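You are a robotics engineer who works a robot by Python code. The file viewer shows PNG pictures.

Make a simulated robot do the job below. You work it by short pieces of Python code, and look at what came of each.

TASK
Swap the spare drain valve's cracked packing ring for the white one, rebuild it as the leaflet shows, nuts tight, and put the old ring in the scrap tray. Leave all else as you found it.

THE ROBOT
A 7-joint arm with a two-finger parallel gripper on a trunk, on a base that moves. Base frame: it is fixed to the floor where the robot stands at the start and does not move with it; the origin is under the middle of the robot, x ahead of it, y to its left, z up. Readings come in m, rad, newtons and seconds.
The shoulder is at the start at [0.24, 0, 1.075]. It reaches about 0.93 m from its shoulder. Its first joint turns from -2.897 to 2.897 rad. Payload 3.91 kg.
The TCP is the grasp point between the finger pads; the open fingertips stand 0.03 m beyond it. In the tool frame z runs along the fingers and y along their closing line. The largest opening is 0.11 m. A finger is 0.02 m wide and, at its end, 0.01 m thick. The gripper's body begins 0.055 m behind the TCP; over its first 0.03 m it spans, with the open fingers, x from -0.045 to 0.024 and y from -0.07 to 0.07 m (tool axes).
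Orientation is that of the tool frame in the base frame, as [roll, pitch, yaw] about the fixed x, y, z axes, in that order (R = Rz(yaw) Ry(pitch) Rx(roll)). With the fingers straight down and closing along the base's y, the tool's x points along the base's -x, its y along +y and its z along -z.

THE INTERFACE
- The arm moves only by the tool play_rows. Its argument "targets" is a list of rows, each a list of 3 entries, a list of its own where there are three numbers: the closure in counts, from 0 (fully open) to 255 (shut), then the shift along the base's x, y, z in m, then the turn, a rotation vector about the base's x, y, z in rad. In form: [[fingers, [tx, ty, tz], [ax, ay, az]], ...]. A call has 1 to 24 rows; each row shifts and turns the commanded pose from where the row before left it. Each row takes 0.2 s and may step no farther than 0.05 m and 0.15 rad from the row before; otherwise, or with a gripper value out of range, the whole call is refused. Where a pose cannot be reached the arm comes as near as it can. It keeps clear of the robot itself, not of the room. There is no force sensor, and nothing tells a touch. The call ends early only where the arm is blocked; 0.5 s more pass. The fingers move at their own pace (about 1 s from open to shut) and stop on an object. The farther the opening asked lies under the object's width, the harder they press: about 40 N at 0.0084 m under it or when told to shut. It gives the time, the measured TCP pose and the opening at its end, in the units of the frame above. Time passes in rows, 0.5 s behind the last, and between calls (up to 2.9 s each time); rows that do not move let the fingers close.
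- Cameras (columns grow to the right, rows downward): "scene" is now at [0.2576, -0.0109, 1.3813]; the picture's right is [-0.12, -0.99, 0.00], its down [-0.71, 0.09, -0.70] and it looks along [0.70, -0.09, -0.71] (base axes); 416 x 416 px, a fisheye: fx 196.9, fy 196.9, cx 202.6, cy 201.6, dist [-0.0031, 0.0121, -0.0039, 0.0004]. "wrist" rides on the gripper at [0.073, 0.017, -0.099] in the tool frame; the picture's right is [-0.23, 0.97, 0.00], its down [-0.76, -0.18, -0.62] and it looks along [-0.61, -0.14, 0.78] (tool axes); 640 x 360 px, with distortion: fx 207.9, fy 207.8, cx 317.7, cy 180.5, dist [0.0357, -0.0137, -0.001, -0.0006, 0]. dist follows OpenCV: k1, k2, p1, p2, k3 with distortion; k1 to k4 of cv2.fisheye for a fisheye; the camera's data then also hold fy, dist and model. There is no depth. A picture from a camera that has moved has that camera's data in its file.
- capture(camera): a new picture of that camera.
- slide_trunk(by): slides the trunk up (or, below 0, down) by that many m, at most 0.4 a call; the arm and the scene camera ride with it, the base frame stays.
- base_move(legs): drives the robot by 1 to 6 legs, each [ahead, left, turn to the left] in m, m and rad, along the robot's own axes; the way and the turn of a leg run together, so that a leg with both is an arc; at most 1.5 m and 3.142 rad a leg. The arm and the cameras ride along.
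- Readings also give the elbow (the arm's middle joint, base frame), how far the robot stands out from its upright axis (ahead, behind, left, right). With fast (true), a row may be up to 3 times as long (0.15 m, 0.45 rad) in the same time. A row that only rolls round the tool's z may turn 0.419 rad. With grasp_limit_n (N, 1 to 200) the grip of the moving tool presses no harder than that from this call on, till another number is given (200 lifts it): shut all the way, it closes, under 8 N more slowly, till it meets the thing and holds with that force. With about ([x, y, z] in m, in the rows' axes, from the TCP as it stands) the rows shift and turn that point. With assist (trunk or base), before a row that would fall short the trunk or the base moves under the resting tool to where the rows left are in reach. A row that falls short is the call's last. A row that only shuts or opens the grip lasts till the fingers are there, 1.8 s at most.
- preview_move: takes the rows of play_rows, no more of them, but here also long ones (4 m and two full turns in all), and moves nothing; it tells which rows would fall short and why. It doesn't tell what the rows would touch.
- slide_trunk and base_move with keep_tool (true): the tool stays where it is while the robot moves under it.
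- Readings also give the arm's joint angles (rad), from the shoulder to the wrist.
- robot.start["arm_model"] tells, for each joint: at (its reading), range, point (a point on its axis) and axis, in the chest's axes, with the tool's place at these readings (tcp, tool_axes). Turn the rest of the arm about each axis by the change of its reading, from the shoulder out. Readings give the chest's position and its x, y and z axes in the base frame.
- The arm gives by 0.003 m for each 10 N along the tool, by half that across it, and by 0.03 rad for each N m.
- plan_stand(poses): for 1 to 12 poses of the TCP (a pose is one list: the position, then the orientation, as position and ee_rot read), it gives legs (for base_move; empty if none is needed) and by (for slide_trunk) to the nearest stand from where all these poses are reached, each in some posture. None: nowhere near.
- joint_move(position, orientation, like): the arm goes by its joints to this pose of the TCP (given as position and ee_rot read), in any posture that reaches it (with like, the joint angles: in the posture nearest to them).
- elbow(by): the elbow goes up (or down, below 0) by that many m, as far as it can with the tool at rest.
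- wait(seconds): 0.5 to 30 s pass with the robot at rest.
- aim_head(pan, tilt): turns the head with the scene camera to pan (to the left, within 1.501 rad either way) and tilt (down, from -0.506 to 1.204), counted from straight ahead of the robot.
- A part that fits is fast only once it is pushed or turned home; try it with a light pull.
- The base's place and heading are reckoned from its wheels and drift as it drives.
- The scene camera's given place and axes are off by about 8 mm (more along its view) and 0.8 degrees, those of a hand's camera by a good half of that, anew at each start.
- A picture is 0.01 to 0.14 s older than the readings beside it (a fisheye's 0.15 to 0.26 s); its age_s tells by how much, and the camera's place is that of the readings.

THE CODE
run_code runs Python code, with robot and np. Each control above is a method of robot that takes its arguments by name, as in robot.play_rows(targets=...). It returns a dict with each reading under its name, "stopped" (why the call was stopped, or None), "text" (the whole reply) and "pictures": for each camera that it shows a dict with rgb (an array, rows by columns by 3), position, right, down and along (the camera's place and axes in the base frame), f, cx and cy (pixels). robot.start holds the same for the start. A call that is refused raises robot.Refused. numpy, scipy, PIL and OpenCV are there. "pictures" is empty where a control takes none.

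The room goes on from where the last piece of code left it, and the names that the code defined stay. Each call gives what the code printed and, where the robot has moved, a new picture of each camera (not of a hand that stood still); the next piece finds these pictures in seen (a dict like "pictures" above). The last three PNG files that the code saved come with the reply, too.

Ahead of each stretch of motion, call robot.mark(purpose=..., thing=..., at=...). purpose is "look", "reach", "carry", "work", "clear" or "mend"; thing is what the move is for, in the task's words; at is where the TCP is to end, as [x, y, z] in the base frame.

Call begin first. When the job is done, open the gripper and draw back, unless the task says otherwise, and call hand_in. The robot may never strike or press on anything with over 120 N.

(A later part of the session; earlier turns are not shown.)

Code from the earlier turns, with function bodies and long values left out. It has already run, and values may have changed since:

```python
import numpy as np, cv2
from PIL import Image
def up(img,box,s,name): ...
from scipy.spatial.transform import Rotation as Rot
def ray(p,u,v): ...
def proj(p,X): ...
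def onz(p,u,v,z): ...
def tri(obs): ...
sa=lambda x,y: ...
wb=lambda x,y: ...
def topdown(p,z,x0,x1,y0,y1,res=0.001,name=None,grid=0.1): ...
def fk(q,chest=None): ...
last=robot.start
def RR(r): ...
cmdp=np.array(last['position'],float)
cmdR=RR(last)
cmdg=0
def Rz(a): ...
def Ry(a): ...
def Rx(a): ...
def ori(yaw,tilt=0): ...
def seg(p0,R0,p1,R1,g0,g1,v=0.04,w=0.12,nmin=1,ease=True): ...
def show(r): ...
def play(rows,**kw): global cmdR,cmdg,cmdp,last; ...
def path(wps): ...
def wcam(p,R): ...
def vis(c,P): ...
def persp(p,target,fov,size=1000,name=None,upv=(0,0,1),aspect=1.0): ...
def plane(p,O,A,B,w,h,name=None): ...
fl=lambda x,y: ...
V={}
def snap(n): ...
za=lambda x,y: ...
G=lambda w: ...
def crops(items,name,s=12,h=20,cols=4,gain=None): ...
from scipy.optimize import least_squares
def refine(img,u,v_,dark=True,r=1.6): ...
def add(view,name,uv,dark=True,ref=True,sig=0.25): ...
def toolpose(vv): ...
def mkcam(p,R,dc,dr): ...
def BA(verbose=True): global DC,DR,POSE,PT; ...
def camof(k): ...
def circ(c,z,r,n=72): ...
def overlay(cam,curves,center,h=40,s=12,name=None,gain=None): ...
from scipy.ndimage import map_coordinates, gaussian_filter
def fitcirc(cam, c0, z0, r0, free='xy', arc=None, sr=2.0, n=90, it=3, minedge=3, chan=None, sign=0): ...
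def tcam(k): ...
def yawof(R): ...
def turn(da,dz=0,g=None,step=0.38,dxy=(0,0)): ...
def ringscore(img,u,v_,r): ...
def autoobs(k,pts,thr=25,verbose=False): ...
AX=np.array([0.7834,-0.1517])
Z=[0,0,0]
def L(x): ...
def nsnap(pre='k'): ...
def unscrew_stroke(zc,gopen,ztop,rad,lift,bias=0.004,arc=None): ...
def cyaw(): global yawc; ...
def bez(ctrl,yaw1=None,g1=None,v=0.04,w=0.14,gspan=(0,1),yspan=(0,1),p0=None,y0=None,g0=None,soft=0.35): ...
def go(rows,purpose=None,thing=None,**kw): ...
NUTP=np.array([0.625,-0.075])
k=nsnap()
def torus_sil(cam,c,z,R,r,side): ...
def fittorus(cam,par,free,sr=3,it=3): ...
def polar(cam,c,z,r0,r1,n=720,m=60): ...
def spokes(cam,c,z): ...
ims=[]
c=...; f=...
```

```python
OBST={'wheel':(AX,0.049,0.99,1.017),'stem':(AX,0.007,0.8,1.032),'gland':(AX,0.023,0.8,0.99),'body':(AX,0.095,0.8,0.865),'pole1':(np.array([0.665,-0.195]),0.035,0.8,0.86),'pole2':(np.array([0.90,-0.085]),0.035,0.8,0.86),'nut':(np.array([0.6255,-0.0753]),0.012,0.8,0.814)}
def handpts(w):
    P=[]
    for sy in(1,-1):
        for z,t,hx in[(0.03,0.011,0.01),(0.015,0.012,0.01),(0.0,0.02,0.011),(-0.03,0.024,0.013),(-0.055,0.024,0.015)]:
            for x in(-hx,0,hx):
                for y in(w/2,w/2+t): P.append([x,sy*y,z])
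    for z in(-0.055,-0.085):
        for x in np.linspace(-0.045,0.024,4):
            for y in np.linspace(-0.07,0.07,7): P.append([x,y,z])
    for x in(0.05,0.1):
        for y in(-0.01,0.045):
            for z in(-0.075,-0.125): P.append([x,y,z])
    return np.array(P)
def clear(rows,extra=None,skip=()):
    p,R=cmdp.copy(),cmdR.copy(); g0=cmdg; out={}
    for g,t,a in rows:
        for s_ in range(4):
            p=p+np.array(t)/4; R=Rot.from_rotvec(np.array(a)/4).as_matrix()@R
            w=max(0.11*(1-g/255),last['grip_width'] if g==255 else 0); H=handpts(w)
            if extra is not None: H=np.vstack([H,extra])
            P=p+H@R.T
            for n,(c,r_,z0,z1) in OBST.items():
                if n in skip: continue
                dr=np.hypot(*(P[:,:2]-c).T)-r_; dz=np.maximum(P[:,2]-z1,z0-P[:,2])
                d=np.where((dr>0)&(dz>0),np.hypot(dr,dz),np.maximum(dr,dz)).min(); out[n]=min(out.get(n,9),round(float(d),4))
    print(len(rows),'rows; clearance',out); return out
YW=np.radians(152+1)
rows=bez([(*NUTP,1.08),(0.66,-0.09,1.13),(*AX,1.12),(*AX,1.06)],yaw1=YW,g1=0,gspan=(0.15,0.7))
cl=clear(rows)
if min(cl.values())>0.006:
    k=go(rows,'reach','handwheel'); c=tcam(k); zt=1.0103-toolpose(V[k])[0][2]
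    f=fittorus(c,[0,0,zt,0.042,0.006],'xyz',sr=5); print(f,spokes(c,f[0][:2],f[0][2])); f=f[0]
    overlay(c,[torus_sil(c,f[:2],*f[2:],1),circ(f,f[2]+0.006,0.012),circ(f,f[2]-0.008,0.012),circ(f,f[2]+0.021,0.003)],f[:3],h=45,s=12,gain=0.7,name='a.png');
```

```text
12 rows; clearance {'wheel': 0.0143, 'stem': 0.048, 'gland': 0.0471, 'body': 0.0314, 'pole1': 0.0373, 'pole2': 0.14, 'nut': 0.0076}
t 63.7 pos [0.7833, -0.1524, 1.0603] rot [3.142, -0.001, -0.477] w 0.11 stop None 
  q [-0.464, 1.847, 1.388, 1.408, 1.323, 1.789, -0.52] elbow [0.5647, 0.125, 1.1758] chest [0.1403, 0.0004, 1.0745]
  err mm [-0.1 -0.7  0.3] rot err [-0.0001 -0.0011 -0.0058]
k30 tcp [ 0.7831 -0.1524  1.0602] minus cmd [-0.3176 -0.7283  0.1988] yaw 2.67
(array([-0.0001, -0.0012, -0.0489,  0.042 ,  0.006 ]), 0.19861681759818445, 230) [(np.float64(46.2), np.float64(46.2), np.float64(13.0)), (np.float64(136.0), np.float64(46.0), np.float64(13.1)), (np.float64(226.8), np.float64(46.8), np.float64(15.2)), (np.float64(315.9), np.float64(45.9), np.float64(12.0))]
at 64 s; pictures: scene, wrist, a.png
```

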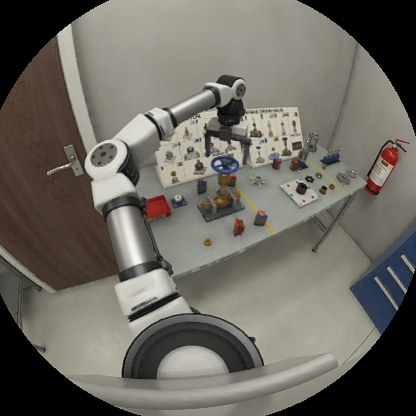

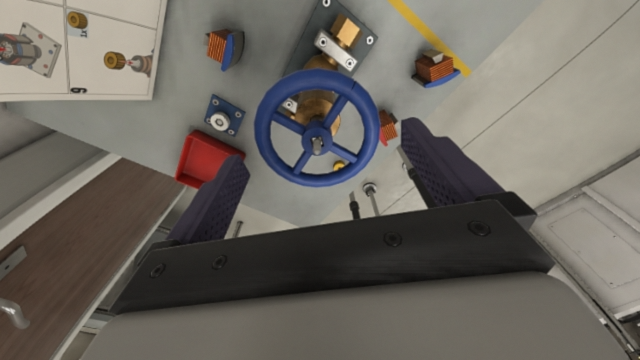

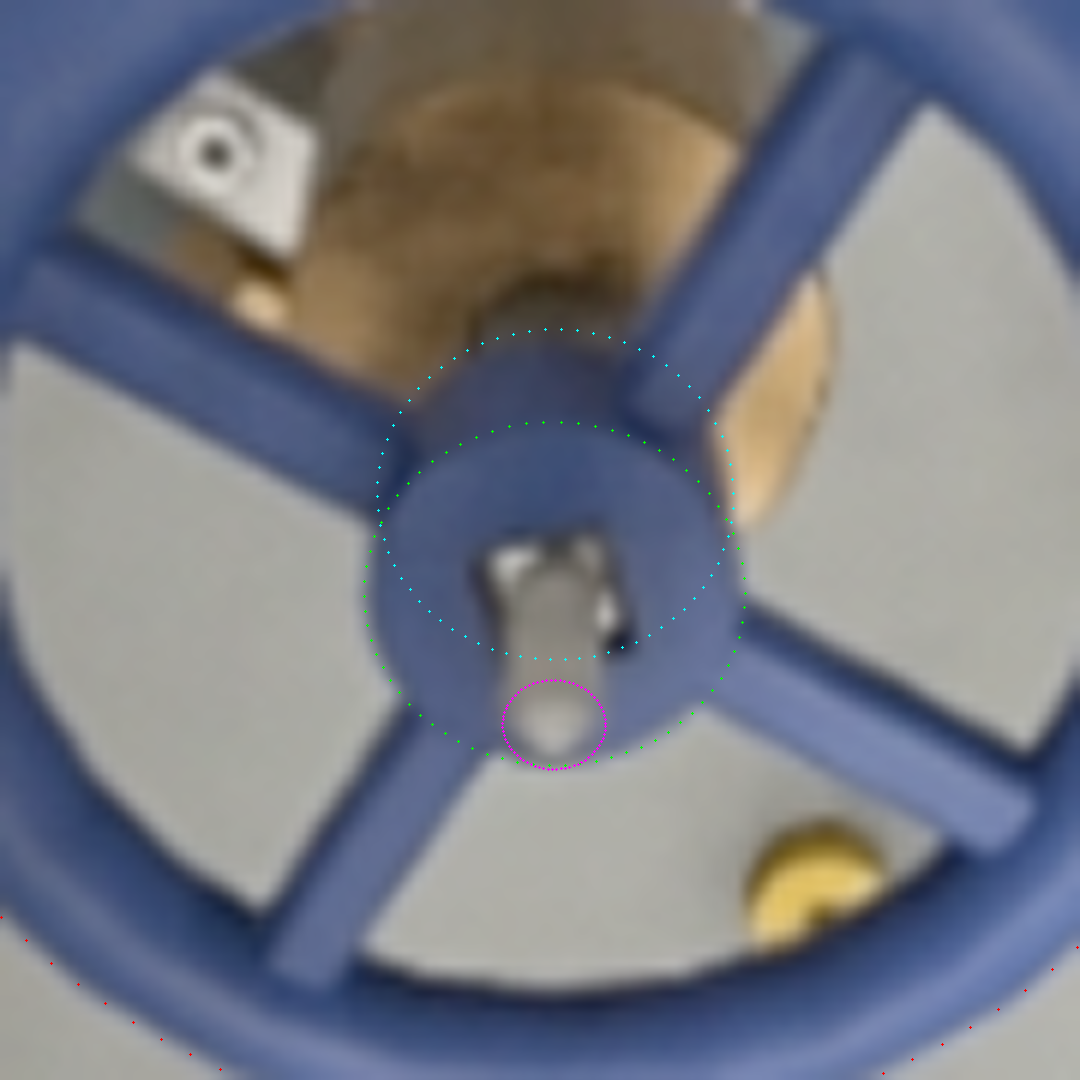

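```python
rows=bez([cmdp+[0.0003,0.0008,-0.0243]],v=0.012)
k=go(rows+[[255,Z,Z]],'reach','handwheel'); c=tcam(k)
f=fittorus(c,[0,0,-0.025,0.042,0.006],'xyz',sr=5); print(f,spokes(c,f[0][:2],f[0][2])); f=f[0]; KW0=k; WH0=f
overlay(c,[torus_sil(c,f[:2],*f[2:],1),circ(f,f[2]+0.006,0.012),circ(f,f[2]-0.006,0.012),circ(f,f[2]+0.021,0.003)],f[:3],h=85,s=6,gain=0.7,name='a.png');
```

```text
t 65.8 pos [0.7808, -0.1499, 1.0363] rot [3.14, -0.002, -0.474] w 0.0952 stop None 
  q [-0.48, 1.815, 1.41, 1.449, 1.344, 1.754, -0.534] elbow [0.5614, 0.1276, 1.1644] chest [0.1403, 0.0004, 1.0745]
  err mm [-2.9  1.   0.6] rot err [-0.0023 -0.0011 -0.0028]
k31 tcp [ 0.7808 -0.1504  1.0359] minus cmd [-2.8731  0.4574  0.1535] yaw 2.67
(array([-0.0016,  0.    , -0.0245,  0.042 ,  0.006 ]), 0.1972299866280398, 218) [(np.float64(46.5), np.float64(46.5), np.float64(12.6)), (np.float64(135.5), np.float64(45.5), np.float64(14.2)), (np.float64(226.7), np.float64(46.7), np.float64(16.4)), (np.float64(315.7), np.float64(45.7), np.float64(10.9))]
at 66 s; pictures: scene, wrist, a.png
```

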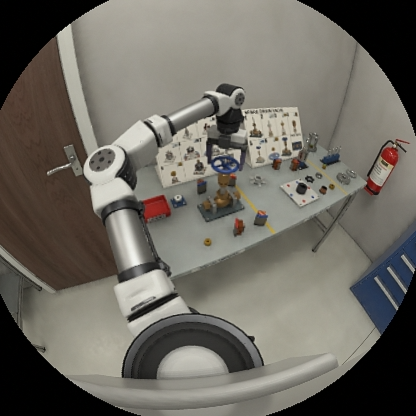

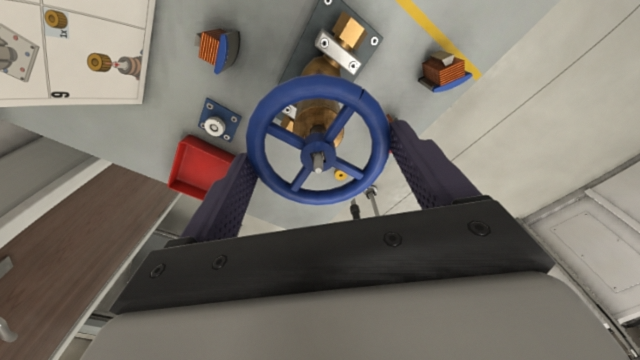

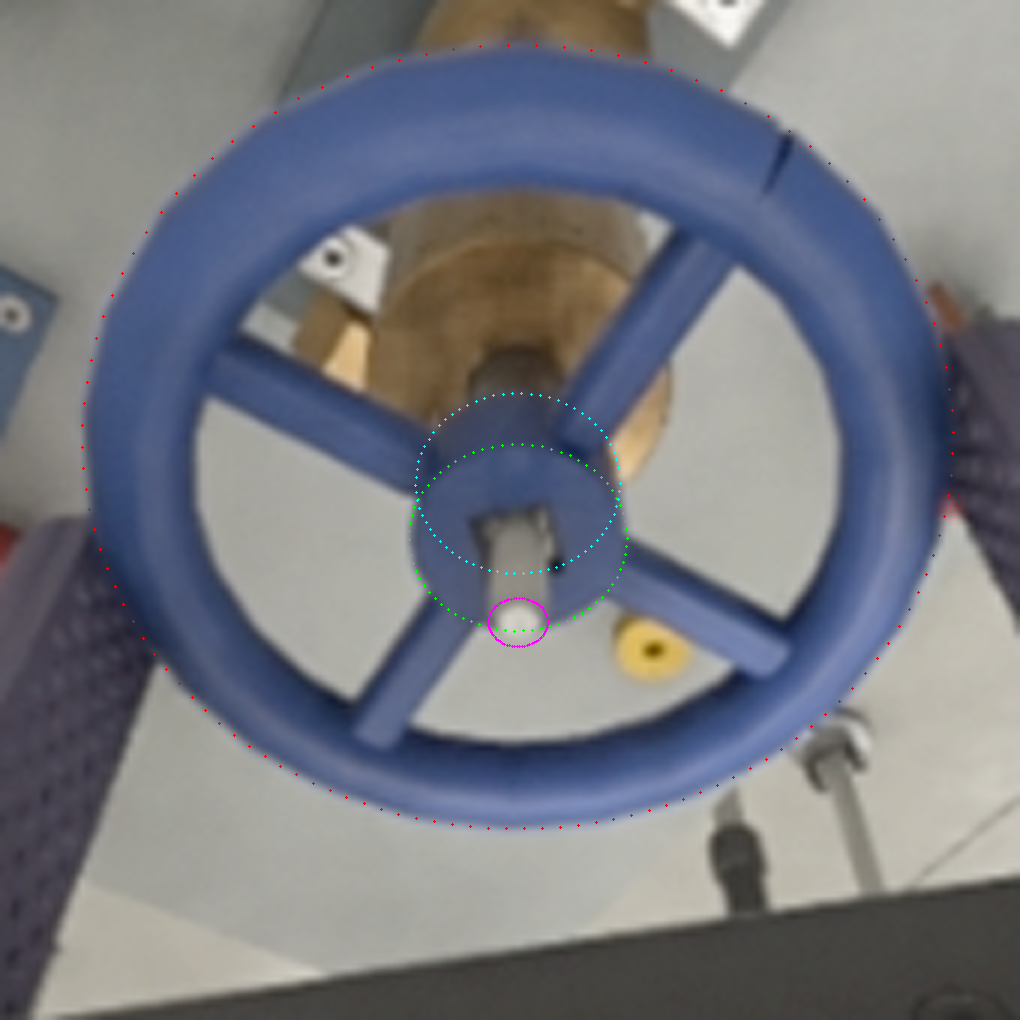

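```python
rows=[[255,[-0.0017,0.0004,0.002],Z],[255,[0,0,0.004],Z],[255,[0,0,0.006],Z],[255,[0,0,0.008],Z],[255,[0,0,0.01],Z],[255,[0,0,0.01],Z],[255,[0,0,0.005],Z]]
k=go(rows,'carry','handwheel'); c=tcam(k); KW1=k
f=fittorus(c,WH0,'xyz',sr=5); print(f,spokes(c,f[0][:2],f[0][2])); f=f[0]
overlay(c,[torus_sil(c,f[:2],*f[2:],1)],f[:3],h=85,s=6,gain=0.7,name='a.png');
persp(V[k]['s'],(*AX,0.98),0.35,900,'b.png');
```

```text
t 67.6 pos [0.7813, -0.1504, 1.0805] rot [3.14, -0.002, -0.474] w 0.0952 stop None 
  q [-0.459, 1.876, 1.372, 1.381, 1.302, 1.813, -0.511] elbow [0.5625, 0.1175, 1.1872] chest [0.1404, 0.0004, 1.0745]
  err mm [-0.7  0.1 -0.2] rot err [-0.0023 -0.0011 -0.0028]
k32 tcp [ 0.7814 -0.1507  1.08  ] minus cmd [-0.596  -0.1898 -0.7152] yaw 2.67
(array([-0.0017,  0.    , -0.0244,  0.042 ,  0.006 ]), 0.19660515013375263, 218) [(np.float64(45.9), np.float64(45.9), np.float64(14.0)), (np.float64(135.2), np.float64(45.2), np.float64(14.2)), (np.float64(226.4), np.float64(46.4), np.float64(16.8)), (np.float64(316.0), np.float64(46.0), np.float64(11.9))]
at 68 s; pictures: scene, wrist, a.png, b.png
```

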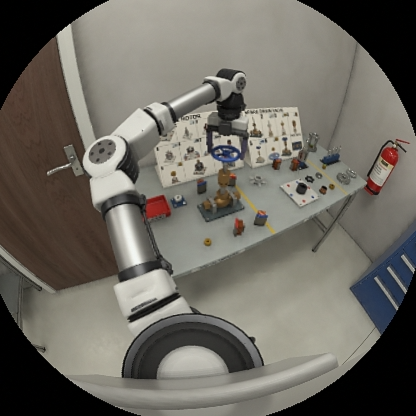

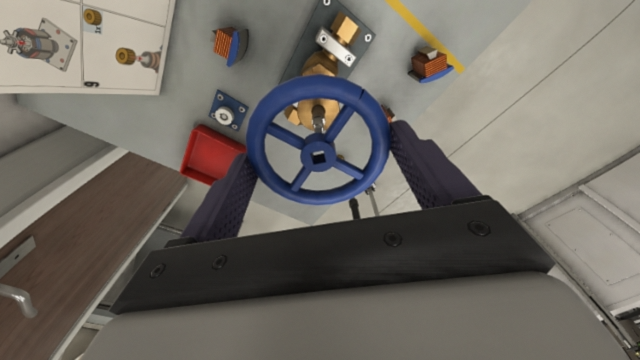

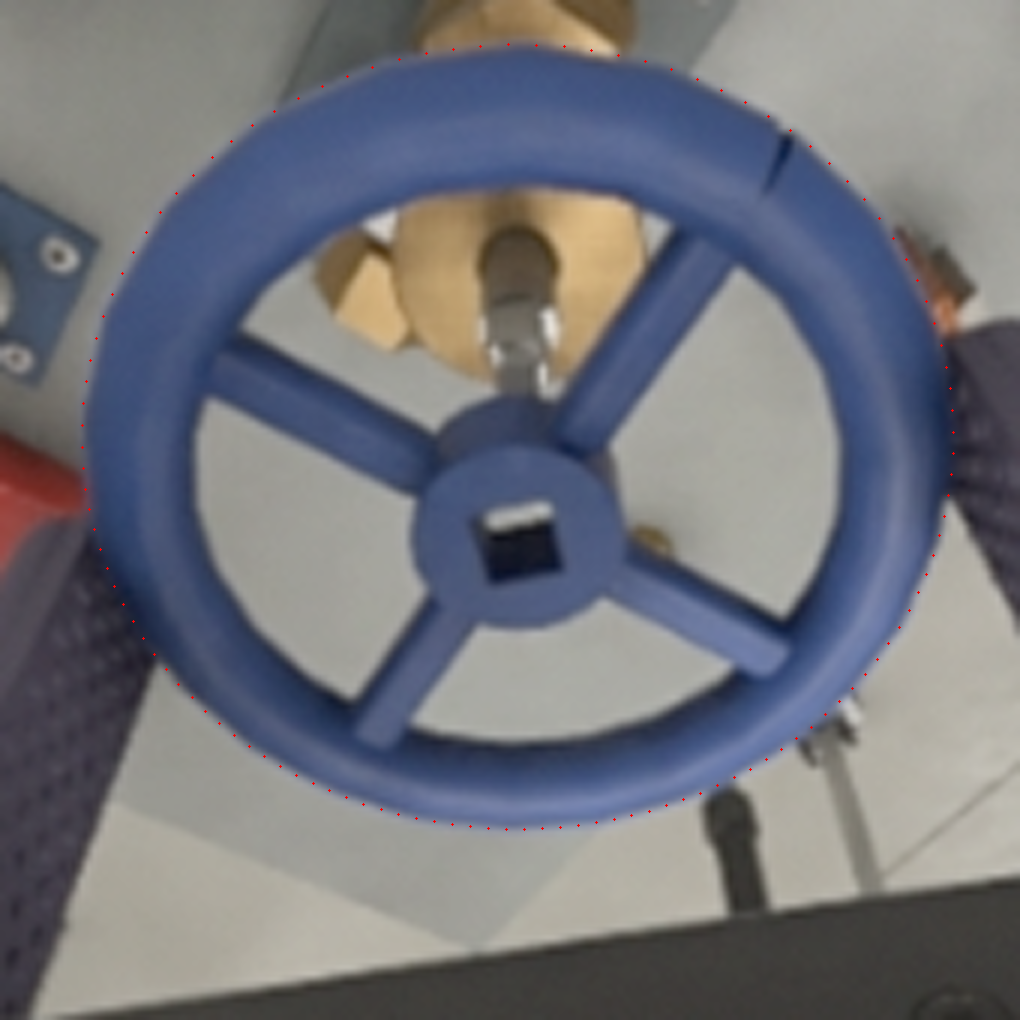

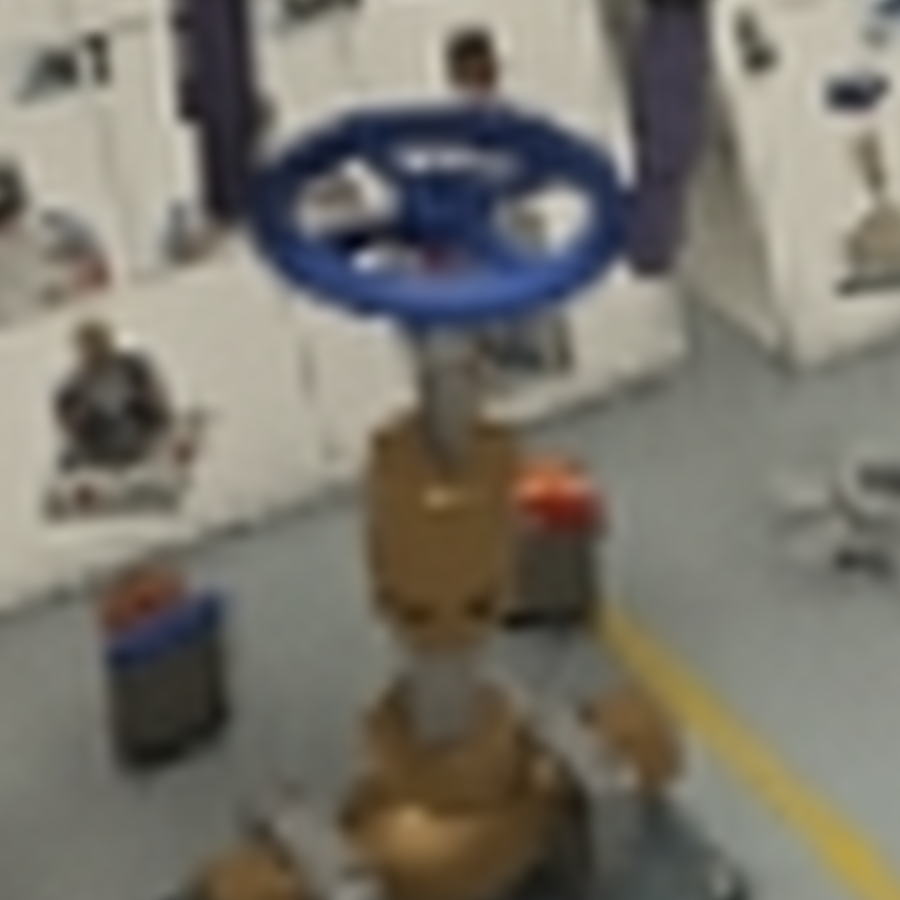

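```python
WP=np.array([0.60,0.048])
ex=circ((0,0),0.030,0.048,16)
rows=bez([(0.66,-0.03,1.09),(*WP,1.0),(*WP,0.838)],yaw1=YW-np.pi/2)
cl=clear(rows,extra=ex,skip=('wheel',))
if min(cl.values())>0.01:
    k=go(rows+[[255,[0,0,-0.005],Z],[255,[0,0,-0.0035],Z]],'carry','handwheel'); c=tcam(k)
    f=fittorus(c,WH0,'xyz',sr=5); print(f,spokes(c,f[0][:2],f[0][2]))
```

```text
13 rows; clearance {'stem': 0.0184, 'gland': 0.0578, 'body': 0.105, 'pole1': 0.1549, 'pole2': 0.1976, 'nut': 0.0664}
t 70.8 pos [0.602, 0.0455, 0.8307] rot [-3.141, 0.001, -2.044] w 0.0952 stop None 
  q [-1.267, 1.527, 1.682, 2.276, 1.677, 1.517, 1.028] elbow [0.3816, 0.3317, 1.0561] chest [0.1404, 0.0005, 1.0786]
  err mm [ 2.  -2.5  1.2] rot err [ 0.0006 -0.001  -0.002 ]
k33 tcp [0.6015 0.0463 0.831 ] minus cmd [ 1.4881 -1.7348  1.5016] yaw 1.1
(array([-0.0016, -0.0001, -0.0251,  0.042 ,  0.006 ]), 0.2878142754964904, 213) [(np.float64(44.5), np.float64(44.5), np.float64(17.6)), (np.float64(134.7), np.float64(44.7), np.float64(16.8)), (np.float64(227.3), np.float64(47.3), np.float64(18.8)), (np.float64(317.0), np.float64(47.0), np.float64(16.5))]
at 71 s; pictures: scene, wrist
```

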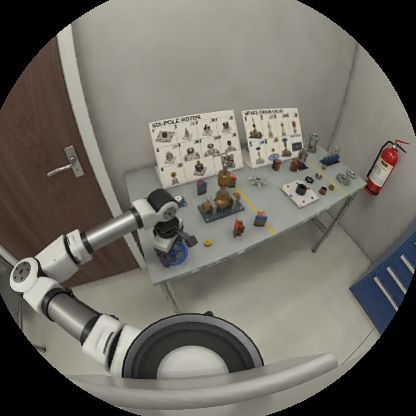

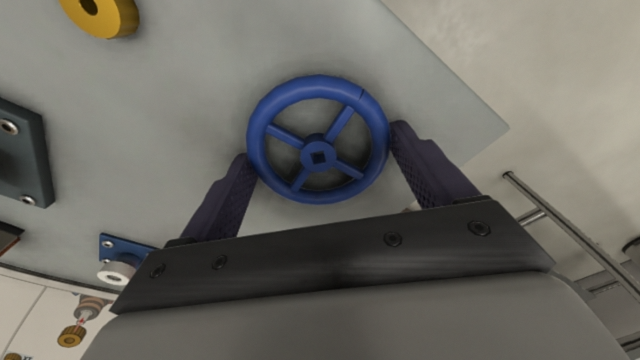

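```python
robot.mark(purpose='clear',thing='handwheel',at=L(cmdp+[0.001,-0.001,0.001]))
play([[255,[0.001,-0.001,0.001],Z],[0,Z,Z]]); k=nsnap(); KWT=k; c=tcam(k)
f=fittorus(c,WH0,'xyz',sr=5); print(k,f,spokes(c,f[0][:2],f[0][2]),toolpose(V[k])[0])
f=fittorus(camof(k),[*WP,0.8056,0.042,0.006],'xyz',sr=5); print(f); WHT=f[0]
for kk in ('k32','k31','k30','a2','k26'):
    c=camof(kk); wf=fittorus(c,[*AX,1.0103,0.042,0.006],'xy')[0][:2] if kk!='k32' else AX
    print(kk,wf,fitcirc(c,wf,0.979,0.02,'zr',sr=3))
s=V['k32']['s']; im,pc=persp(s,(*AX,0.97),0.25,900)
off=np.array([0,0.0,0])
for z,col in [(1.031,(255,0,0)),(0.98,(0,255,0)),(0.94,(0,255,255)),(0.92,(255,0,255))]:
    for a,b in proj(pc,circ(AX,z,0.02 if z<1 else 0.003)): cv2.circle(im,(int(a),int(b)),1,col,-1)
Image.fromarray(im).save('b.png')
c=camof('k31');overlay(c,[circ(AX,0.979,0.02),circ(AX,0.94,0.02)],[*AX,0.97],h=45,s=11,gain=0.7,name='a.png');
```

```text
t 71.7 pos [0.6013, 0.0441, 0.8297] rot [-3.141, 0.0, -2.044] w 0.1099 stop None 
  q [-1.264, 1.527, 1.682, 2.278, 1.677, 1.517, 1.026] elbow [0.3812, 0.3324, 1.0563] chest [0.1405, 0.0006, 1.0784]
  err mm [ 0.3 -2.9 -0.8] rot err [-0.0003 -0.0005 -0.002 ]
k34 (array([-0.0009,  0.0001, -0.0248,  0.042 ,  0.006 ]), 0.20320049585748612, 208) [(np.float64(44.7), np.float64(44.7), np.float64(18.6)), (np.float64(134.6), np.float64(44.6), np.float64(16.7)), (np.float64(227.5), np.float64(47.5), np.float64(18.9)), (np.float64(317.0), np.float64(47.0), np.float64(16.4))] [0.6012 0.0452 0.8305]
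(array([0.6006, 0.0445, 0.8057, 0.042 , 0.006 ]), 0.20749714602702568, 208)
k32 [ 0.7834 -0.1517] (array([ 0.7834, -0.1517,  0.9846,  0.0198]), 0.5177505976026032, 66)
k31 [ 0.782  -0.1511] (array([ 0.782 , -0.1511,  0.9811,  0.0205]), 0.2504958468799503, 60)
k30 [ 0.7835 -0.1511] (array([ 0.7835, -0.1511,  0.9793,  0.0203]), 0.5790971293402244, 63)
a2 [ 0.7834 -0.1517] (array([ 0.7834, -0.1517,  0.9818,  0.0206]), 0.38345212417557706, 77)
k26 [ 0.7837 -0.1513] (array([ 0.7837, -0.1513,  0.9807,  0.0203]), 0.5951751587997205, 65)
at 72 s; pictures: scene, wrist, b.png, a.png
```

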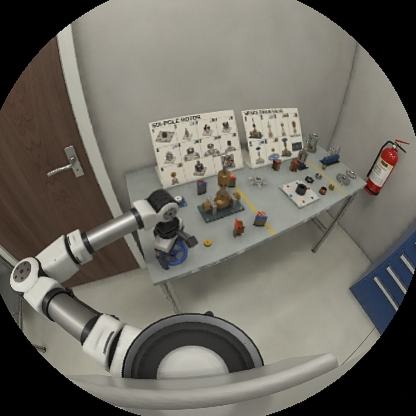

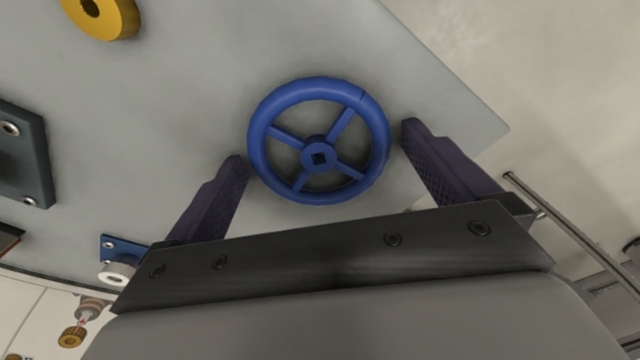

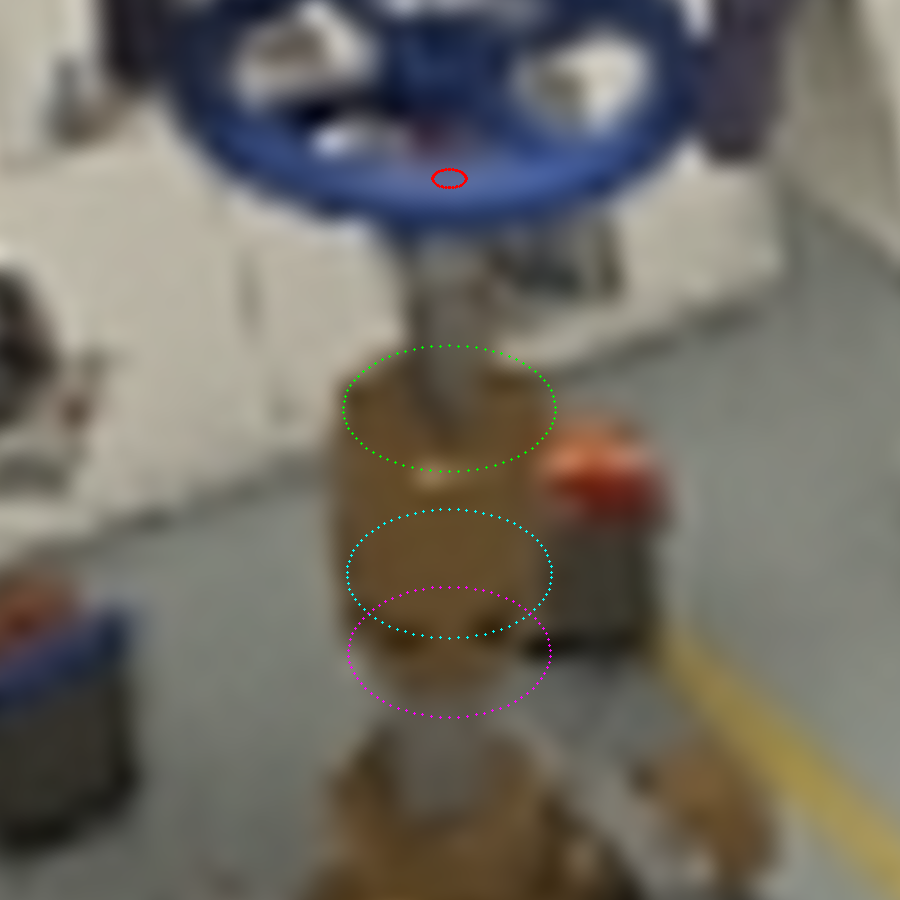

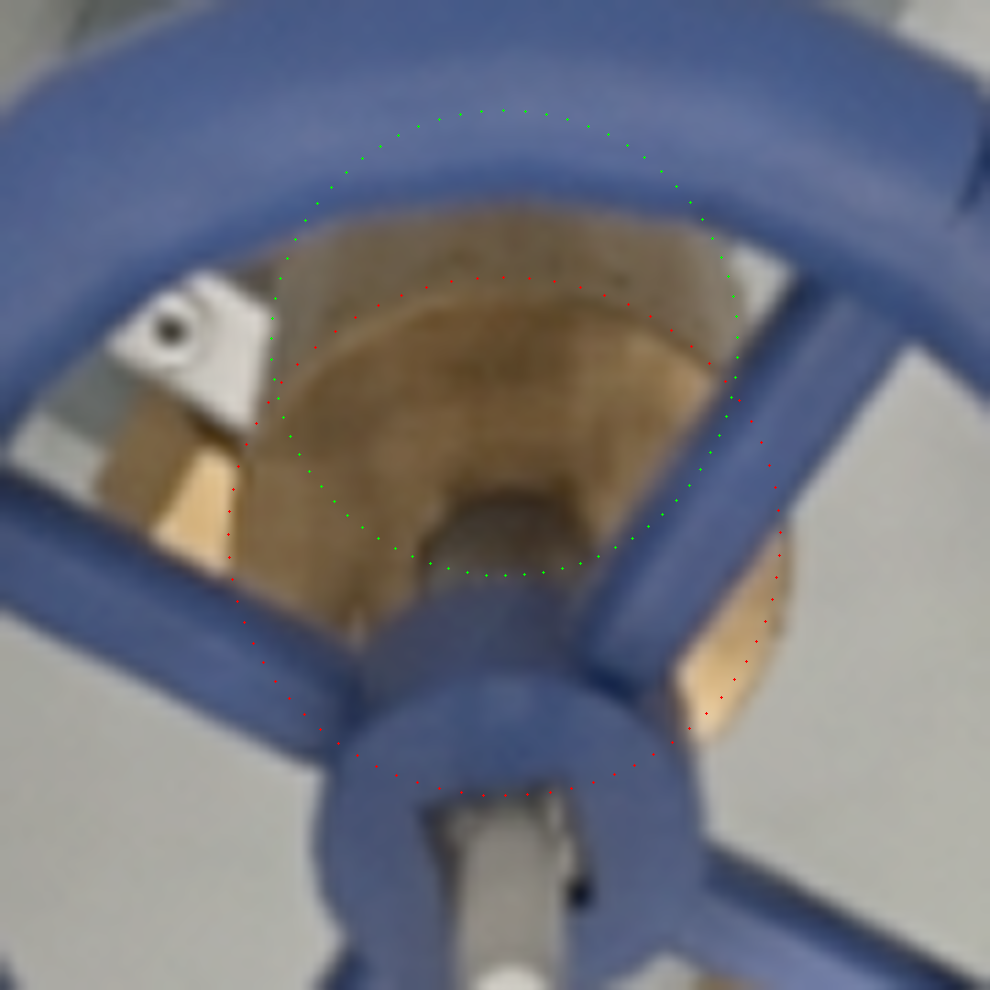

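```python
del OBST['wheel']; OBST['wheelT']=(WHT[:2],0.048,0.8,0.812); OBST['gland']=(AX,0.021,0.8,0.981)
rows=bez([(*WP,1.0),(0.66,-0.02,1.08),(*(AX+[-0.01,0.01]),1.07),(*AX,1.02)],yaw1=-0.8,g1=G(0.058),gspan=(0.3,0.9),yspan=(0.08,0.95))
cl=clear(rows)
if min(cl.values())>0.004:
    k=go(rows,'reach','gland nut'); c=tcam(k); zt=0.980-toolpose(V[k])[0][2]
    f=fitcirc(c,(0,0),zt,0.02,'xyr',sr=4); print(f); f=f[0]
    overlay(c,[circ(f,f[2],f[3]),circ(f,f[2]-0.04,f[3]),circ(f,f[2]+0.051,0.003),circ(f,f[2]+0.024,0.006)],f[:3],h=60,s=9,gain=0.7,name='a.png');
```

```text
18 rows; clearance {'stem': 0.0217, 'gland': 0.012, 'body': 0.0968, 'pole1': 0.1396, 'pole2': 0.1424, 'nut': 0.0762, 'wheelT': 0.0062}
t 76.2 pos [0.7851, -0.1542, 1.0191] rot [3.138, 0.003, 2.338] w 0.0579 stop None 
  q [-0.473, 1.775, 1.412, 1.457, 1.388, 1.747, 2.929] elbow [0.5724, 0.1275, 1.1534] chest [0.1411, -0.0007, 1.0748]
  err mm [ 1.7 -2.5 -0.9] rot err [ 0.0003 -0.0047 -0.0036]
k35 tcp [ 0.7854 -0.1538  1.0196] minus cmd [ 1.9908 -2.0879 -0.4405] yaw -0.8
(array([-0.0025, -0.0001, -0.0396,  0.0206]), 0.19042905505188273, 82)
at 76 s; pictures: scene, wrist, a.png
```

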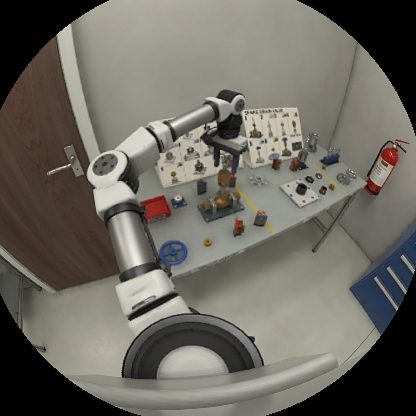

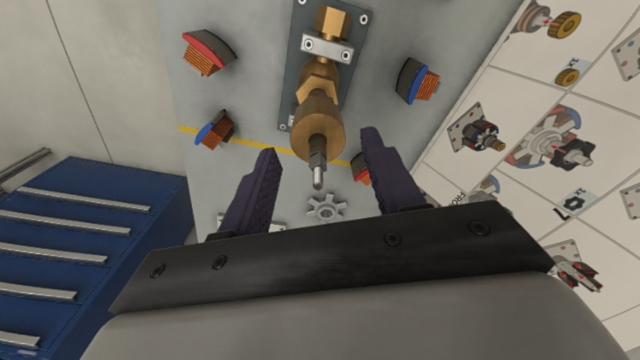

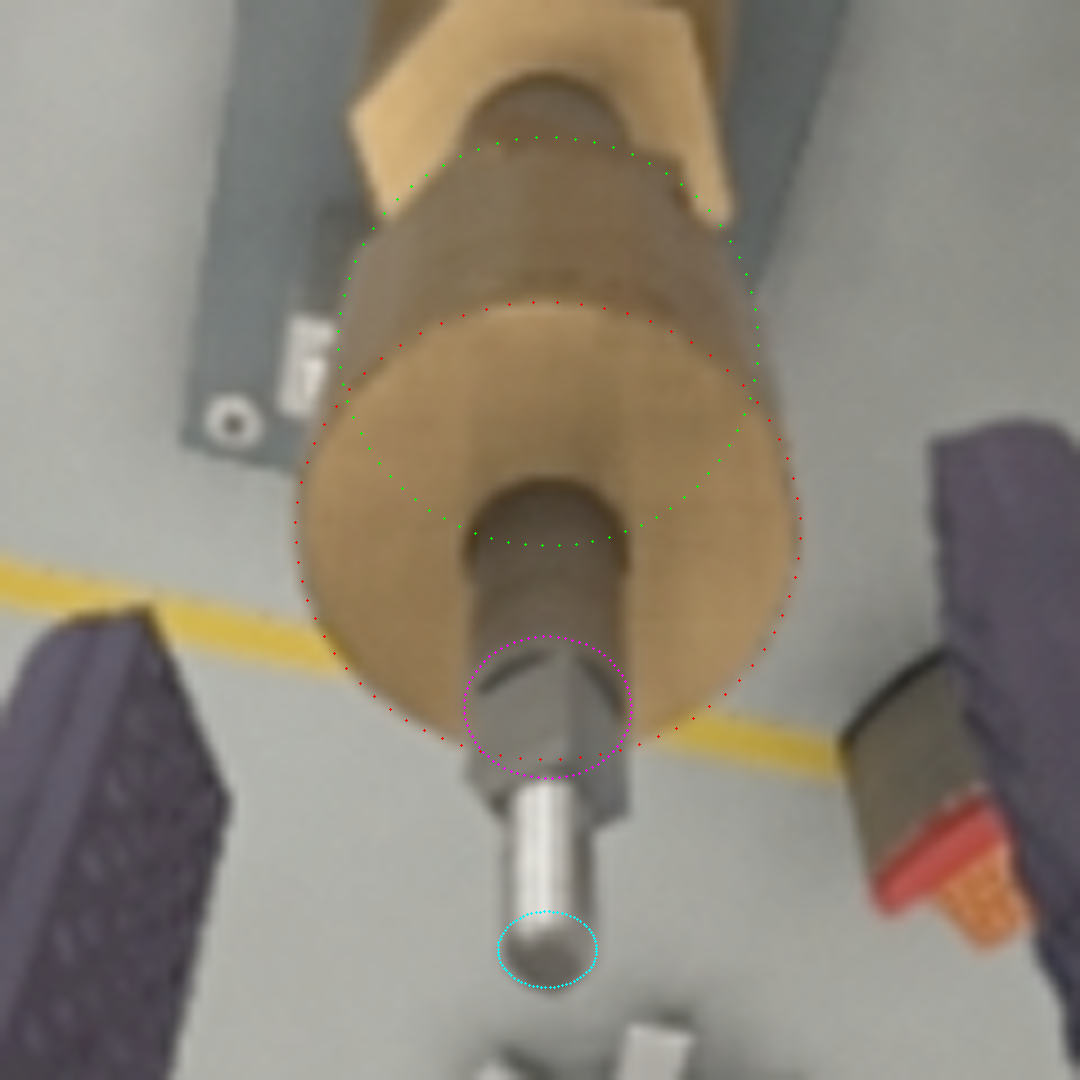

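```python
k=go(bez([np.r_[AX+[-0.0005,0.0005],0.988]],g1=G(0.052),v=0.015),'reach','gland nut'); c=tcam(k); zt=0.980-toolpose(V[k])[0][2]
f=fitcirc(c,(0,0),zt,0.0205,'xyr',sr=4); print(f); f=f[0]
overlay(c,[circ(f,f[2],f[3]),circ(f,f[2]-0.04,f[3]),circ(f,f[2]+0.051,0.003),circ(f,f[2]+0.024,0.006)],f[:3],h=60,s=9,gain=0.7,name='a.png');
```

```text
t 77.4 pos [0.7847, -0.1504, 0.9872] rot [3.136, 0.003, 2.338] w 0.0517 stop None 
  q [-0.487, 1.733, 1.447, 1.494, 1.422, 1.705, 2.92] elbow [0.5696, 0.1372, 1.1416] chest [0.1411, -0.0007, 1.0748]
  err mm [ 1.8  0.8 -0.8] rot err [ 0.0017 -0.0061 -0.0036]
k36 tcp [ 0.7849 -0.1511  0.9873] minus cmd [ 1.9917  0.1169 -0.7064] yaw -0.8
(array([-0.0013, -0.0015, -0.0073,  0.0205]), 0.09916933074091679, 74)
at 77 s; pictures: scene, wrist, a.png
```

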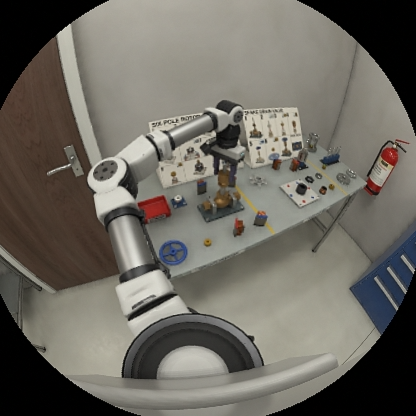

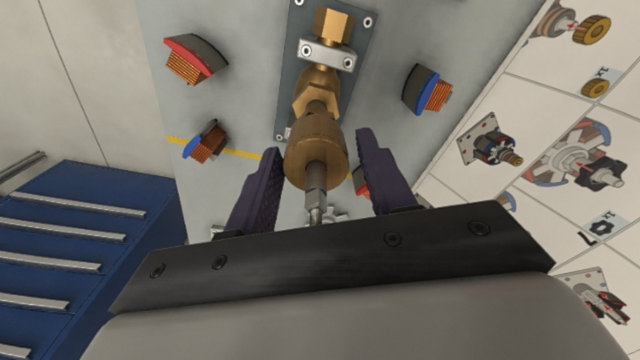

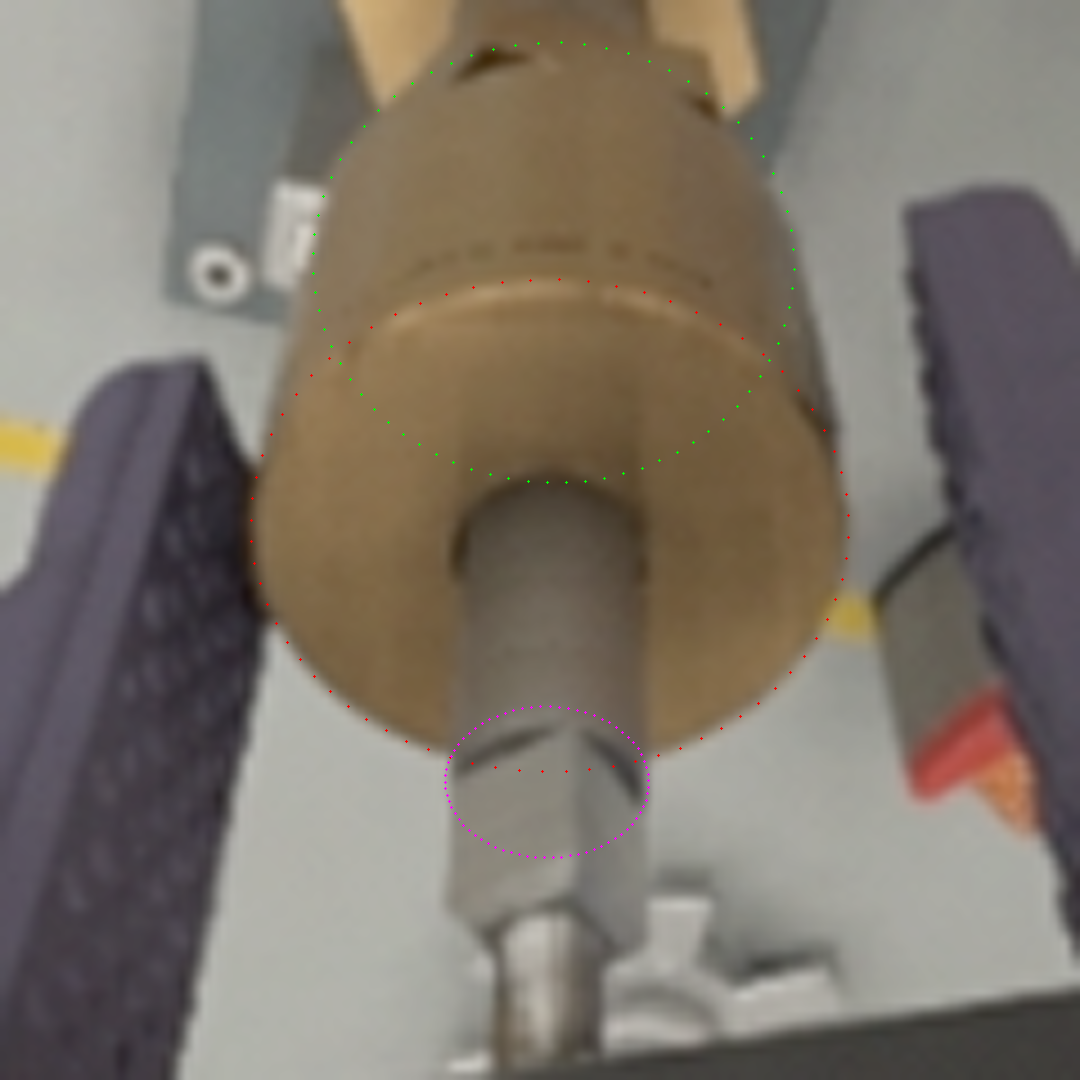

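```python
k=go([[G(0.048),[-0.0015,-0.0002,0],Z],[255,Z,Z]],'work','gland nut'); KG0=k
print(fitcirc(tcam(k),(0,0),-0.0073,0.0205,'xy',sr=3))
d=AX-cmdp[:2]
k=go(turn(0.6,0.0003,step=0.2,dxy=d*0.5)+turn(2.3,0.0025,dxy=d*0.5,step=0.41)); f=fitcirc(tcam(k),(0,0),-0.0073,0.0205,'xy',sr=3); print(f); f=f[0]
Image.fromarray(np.hstack([overlay(tcam(kk),[circ(f,f[2],f[3]),circ(f,f[2]-0.04,f[3])],f[:3],h=60,s=7,gain=0.7) for kk in (KG0,k)])).save('a.png')
```

```text
t 78.3 pos [0.7827, -0.1519, 0.9871] rot [3.139, -0.001, 2.338] w 0.0411 stop None 
  q [-0.489, 1.735, 1.447, 1.497, 1.417, 1.707, 2.915] elbow [0.5711, 0.1353, 1.1383] chest [0.1411, -0.0007, 1.0748]
  err mm [ 1.3 -0.5 -0.9] rot err [ 0.0025 -0.0012 -0.0036]
k37 tcp [ 0.7825 -0.1521  0.9873] minus cmd [ 1.0903 -0.7323 -0.702 ] yaw -0.8
(array([ 0.0003,  0.0001, -0.0073,  0.0205]), 0.1823368700036567, 77)
t 81.0 pos [0.7838, -0.1523, 0.9883] rot [3.14, 0.0, -1.042] w 0.0411 stop None 
  q [-0.494, 1.902, 1.621, 1.494, 1.234, 1.548, 0.056] elbow [0.5554, 0.1299, 1.1903] chest [0.1392, -0.0004, 1.0742]
  err mm [ 0.4 -0.6 -2.5] rot err [-0.0008  0.0014 -0.0004]
k38 tcp [ 0.7836 -0.1519  0.9885] minus cmd [ 0.1833 -0.1607 -2.336 ] yaw 2.1
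(array([ 0.0004,  0.0001, -0.0073,  0.0205]), 0.20940944107530593, 84)
at 81 s; pictures: scene, wrist, a.png
```

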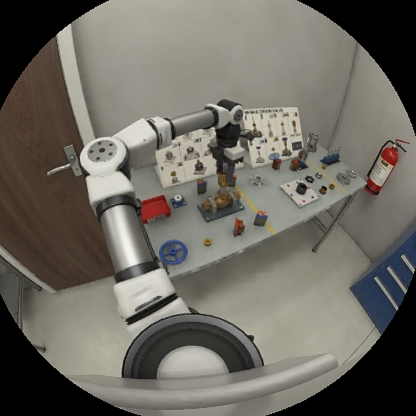

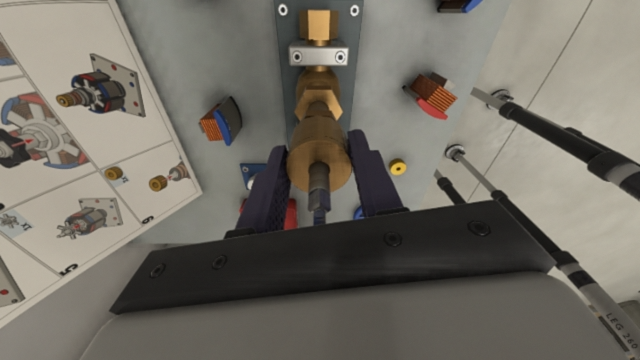

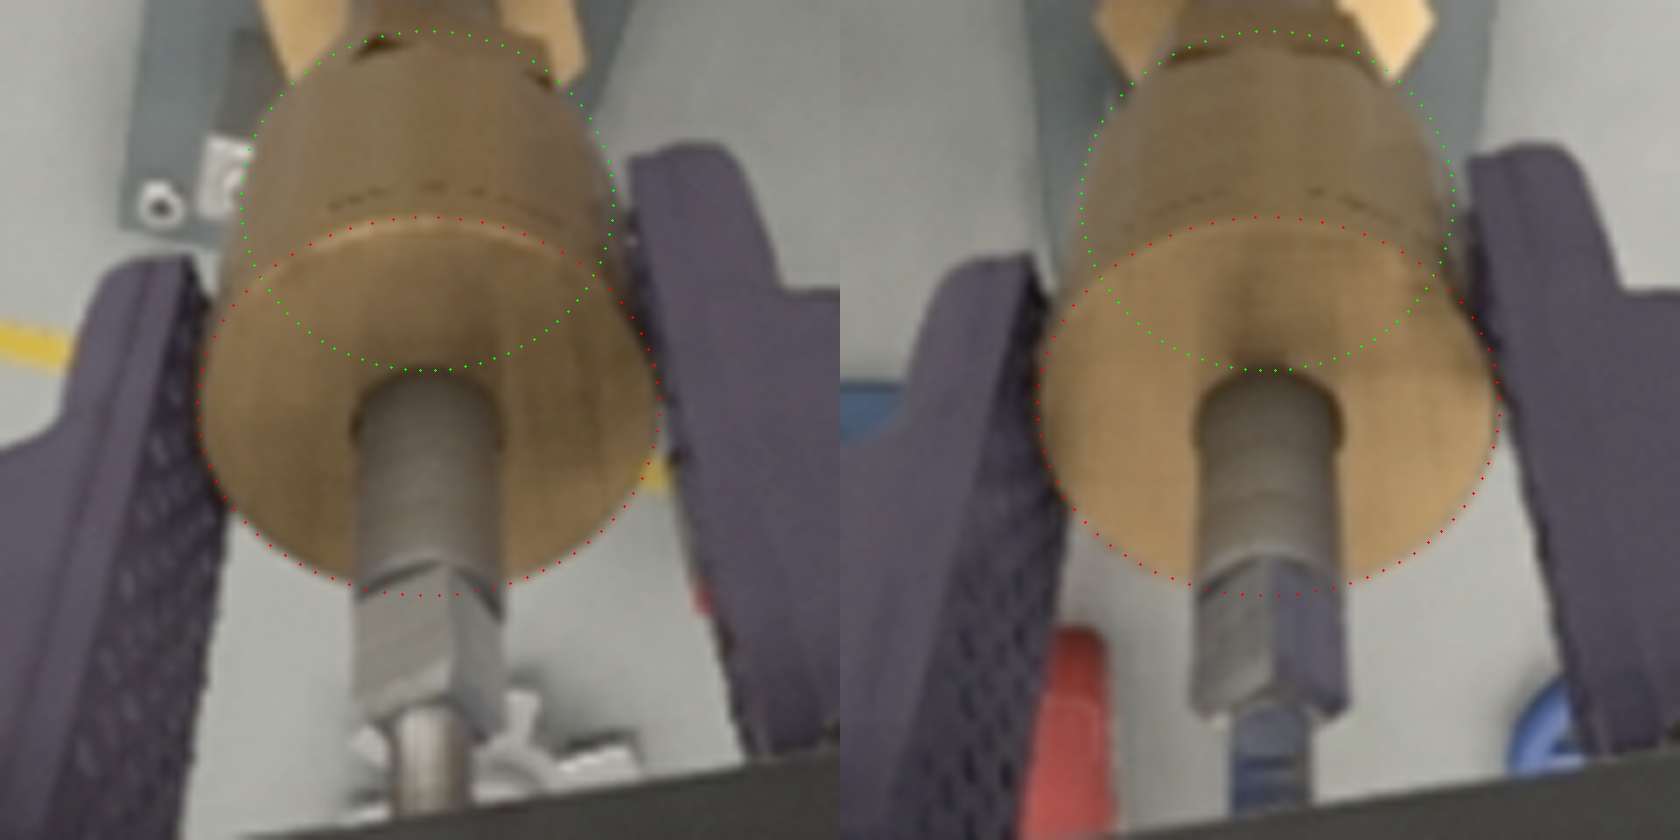

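```python
k=go(turn(2.95,0.0028,step=0.41)); f=fitcirc(tcam(k),(0,0),-0.0073,0.0205,'xy',sr=3); print(f); f=f[0]
Image.fromarray(np.hstack([overlay(tcam(kk),[circ(f,f[2],f[3]),circ(f,f[2]-0.04,f[3])],f[:3],h=60,s=7,gain=0.7) for kk in (KG0,k)])).save('a.png')
```

```text
t 83.1 pos [0.783, -0.1515, 0.9893] rot [3.14, -0.003, 1.906] w 0.0411 stop None 
  q [-0.494, 1.939, 1.66, 1.497, 1.199, 1.515, -2.882] elbow [0.5544, 0.1308, 1.2059] chest [0.1404, 0.0002, 1.0751]
  err mm [-0.4  0.2 -4.3] rot err [ 0.0034 -0.0005 -0.0024]
k39 tcp [ 0.783  -0.1517  0.9894] minus cmd [-0.4401 -0.035  -4.1528] yaw 5.05
(array([ 0.0004,  0.0001, -0.0073,  0.0205]), 0.20050140537833863, 67)
at 83 s; pictures: scene, wrist, a.png
```

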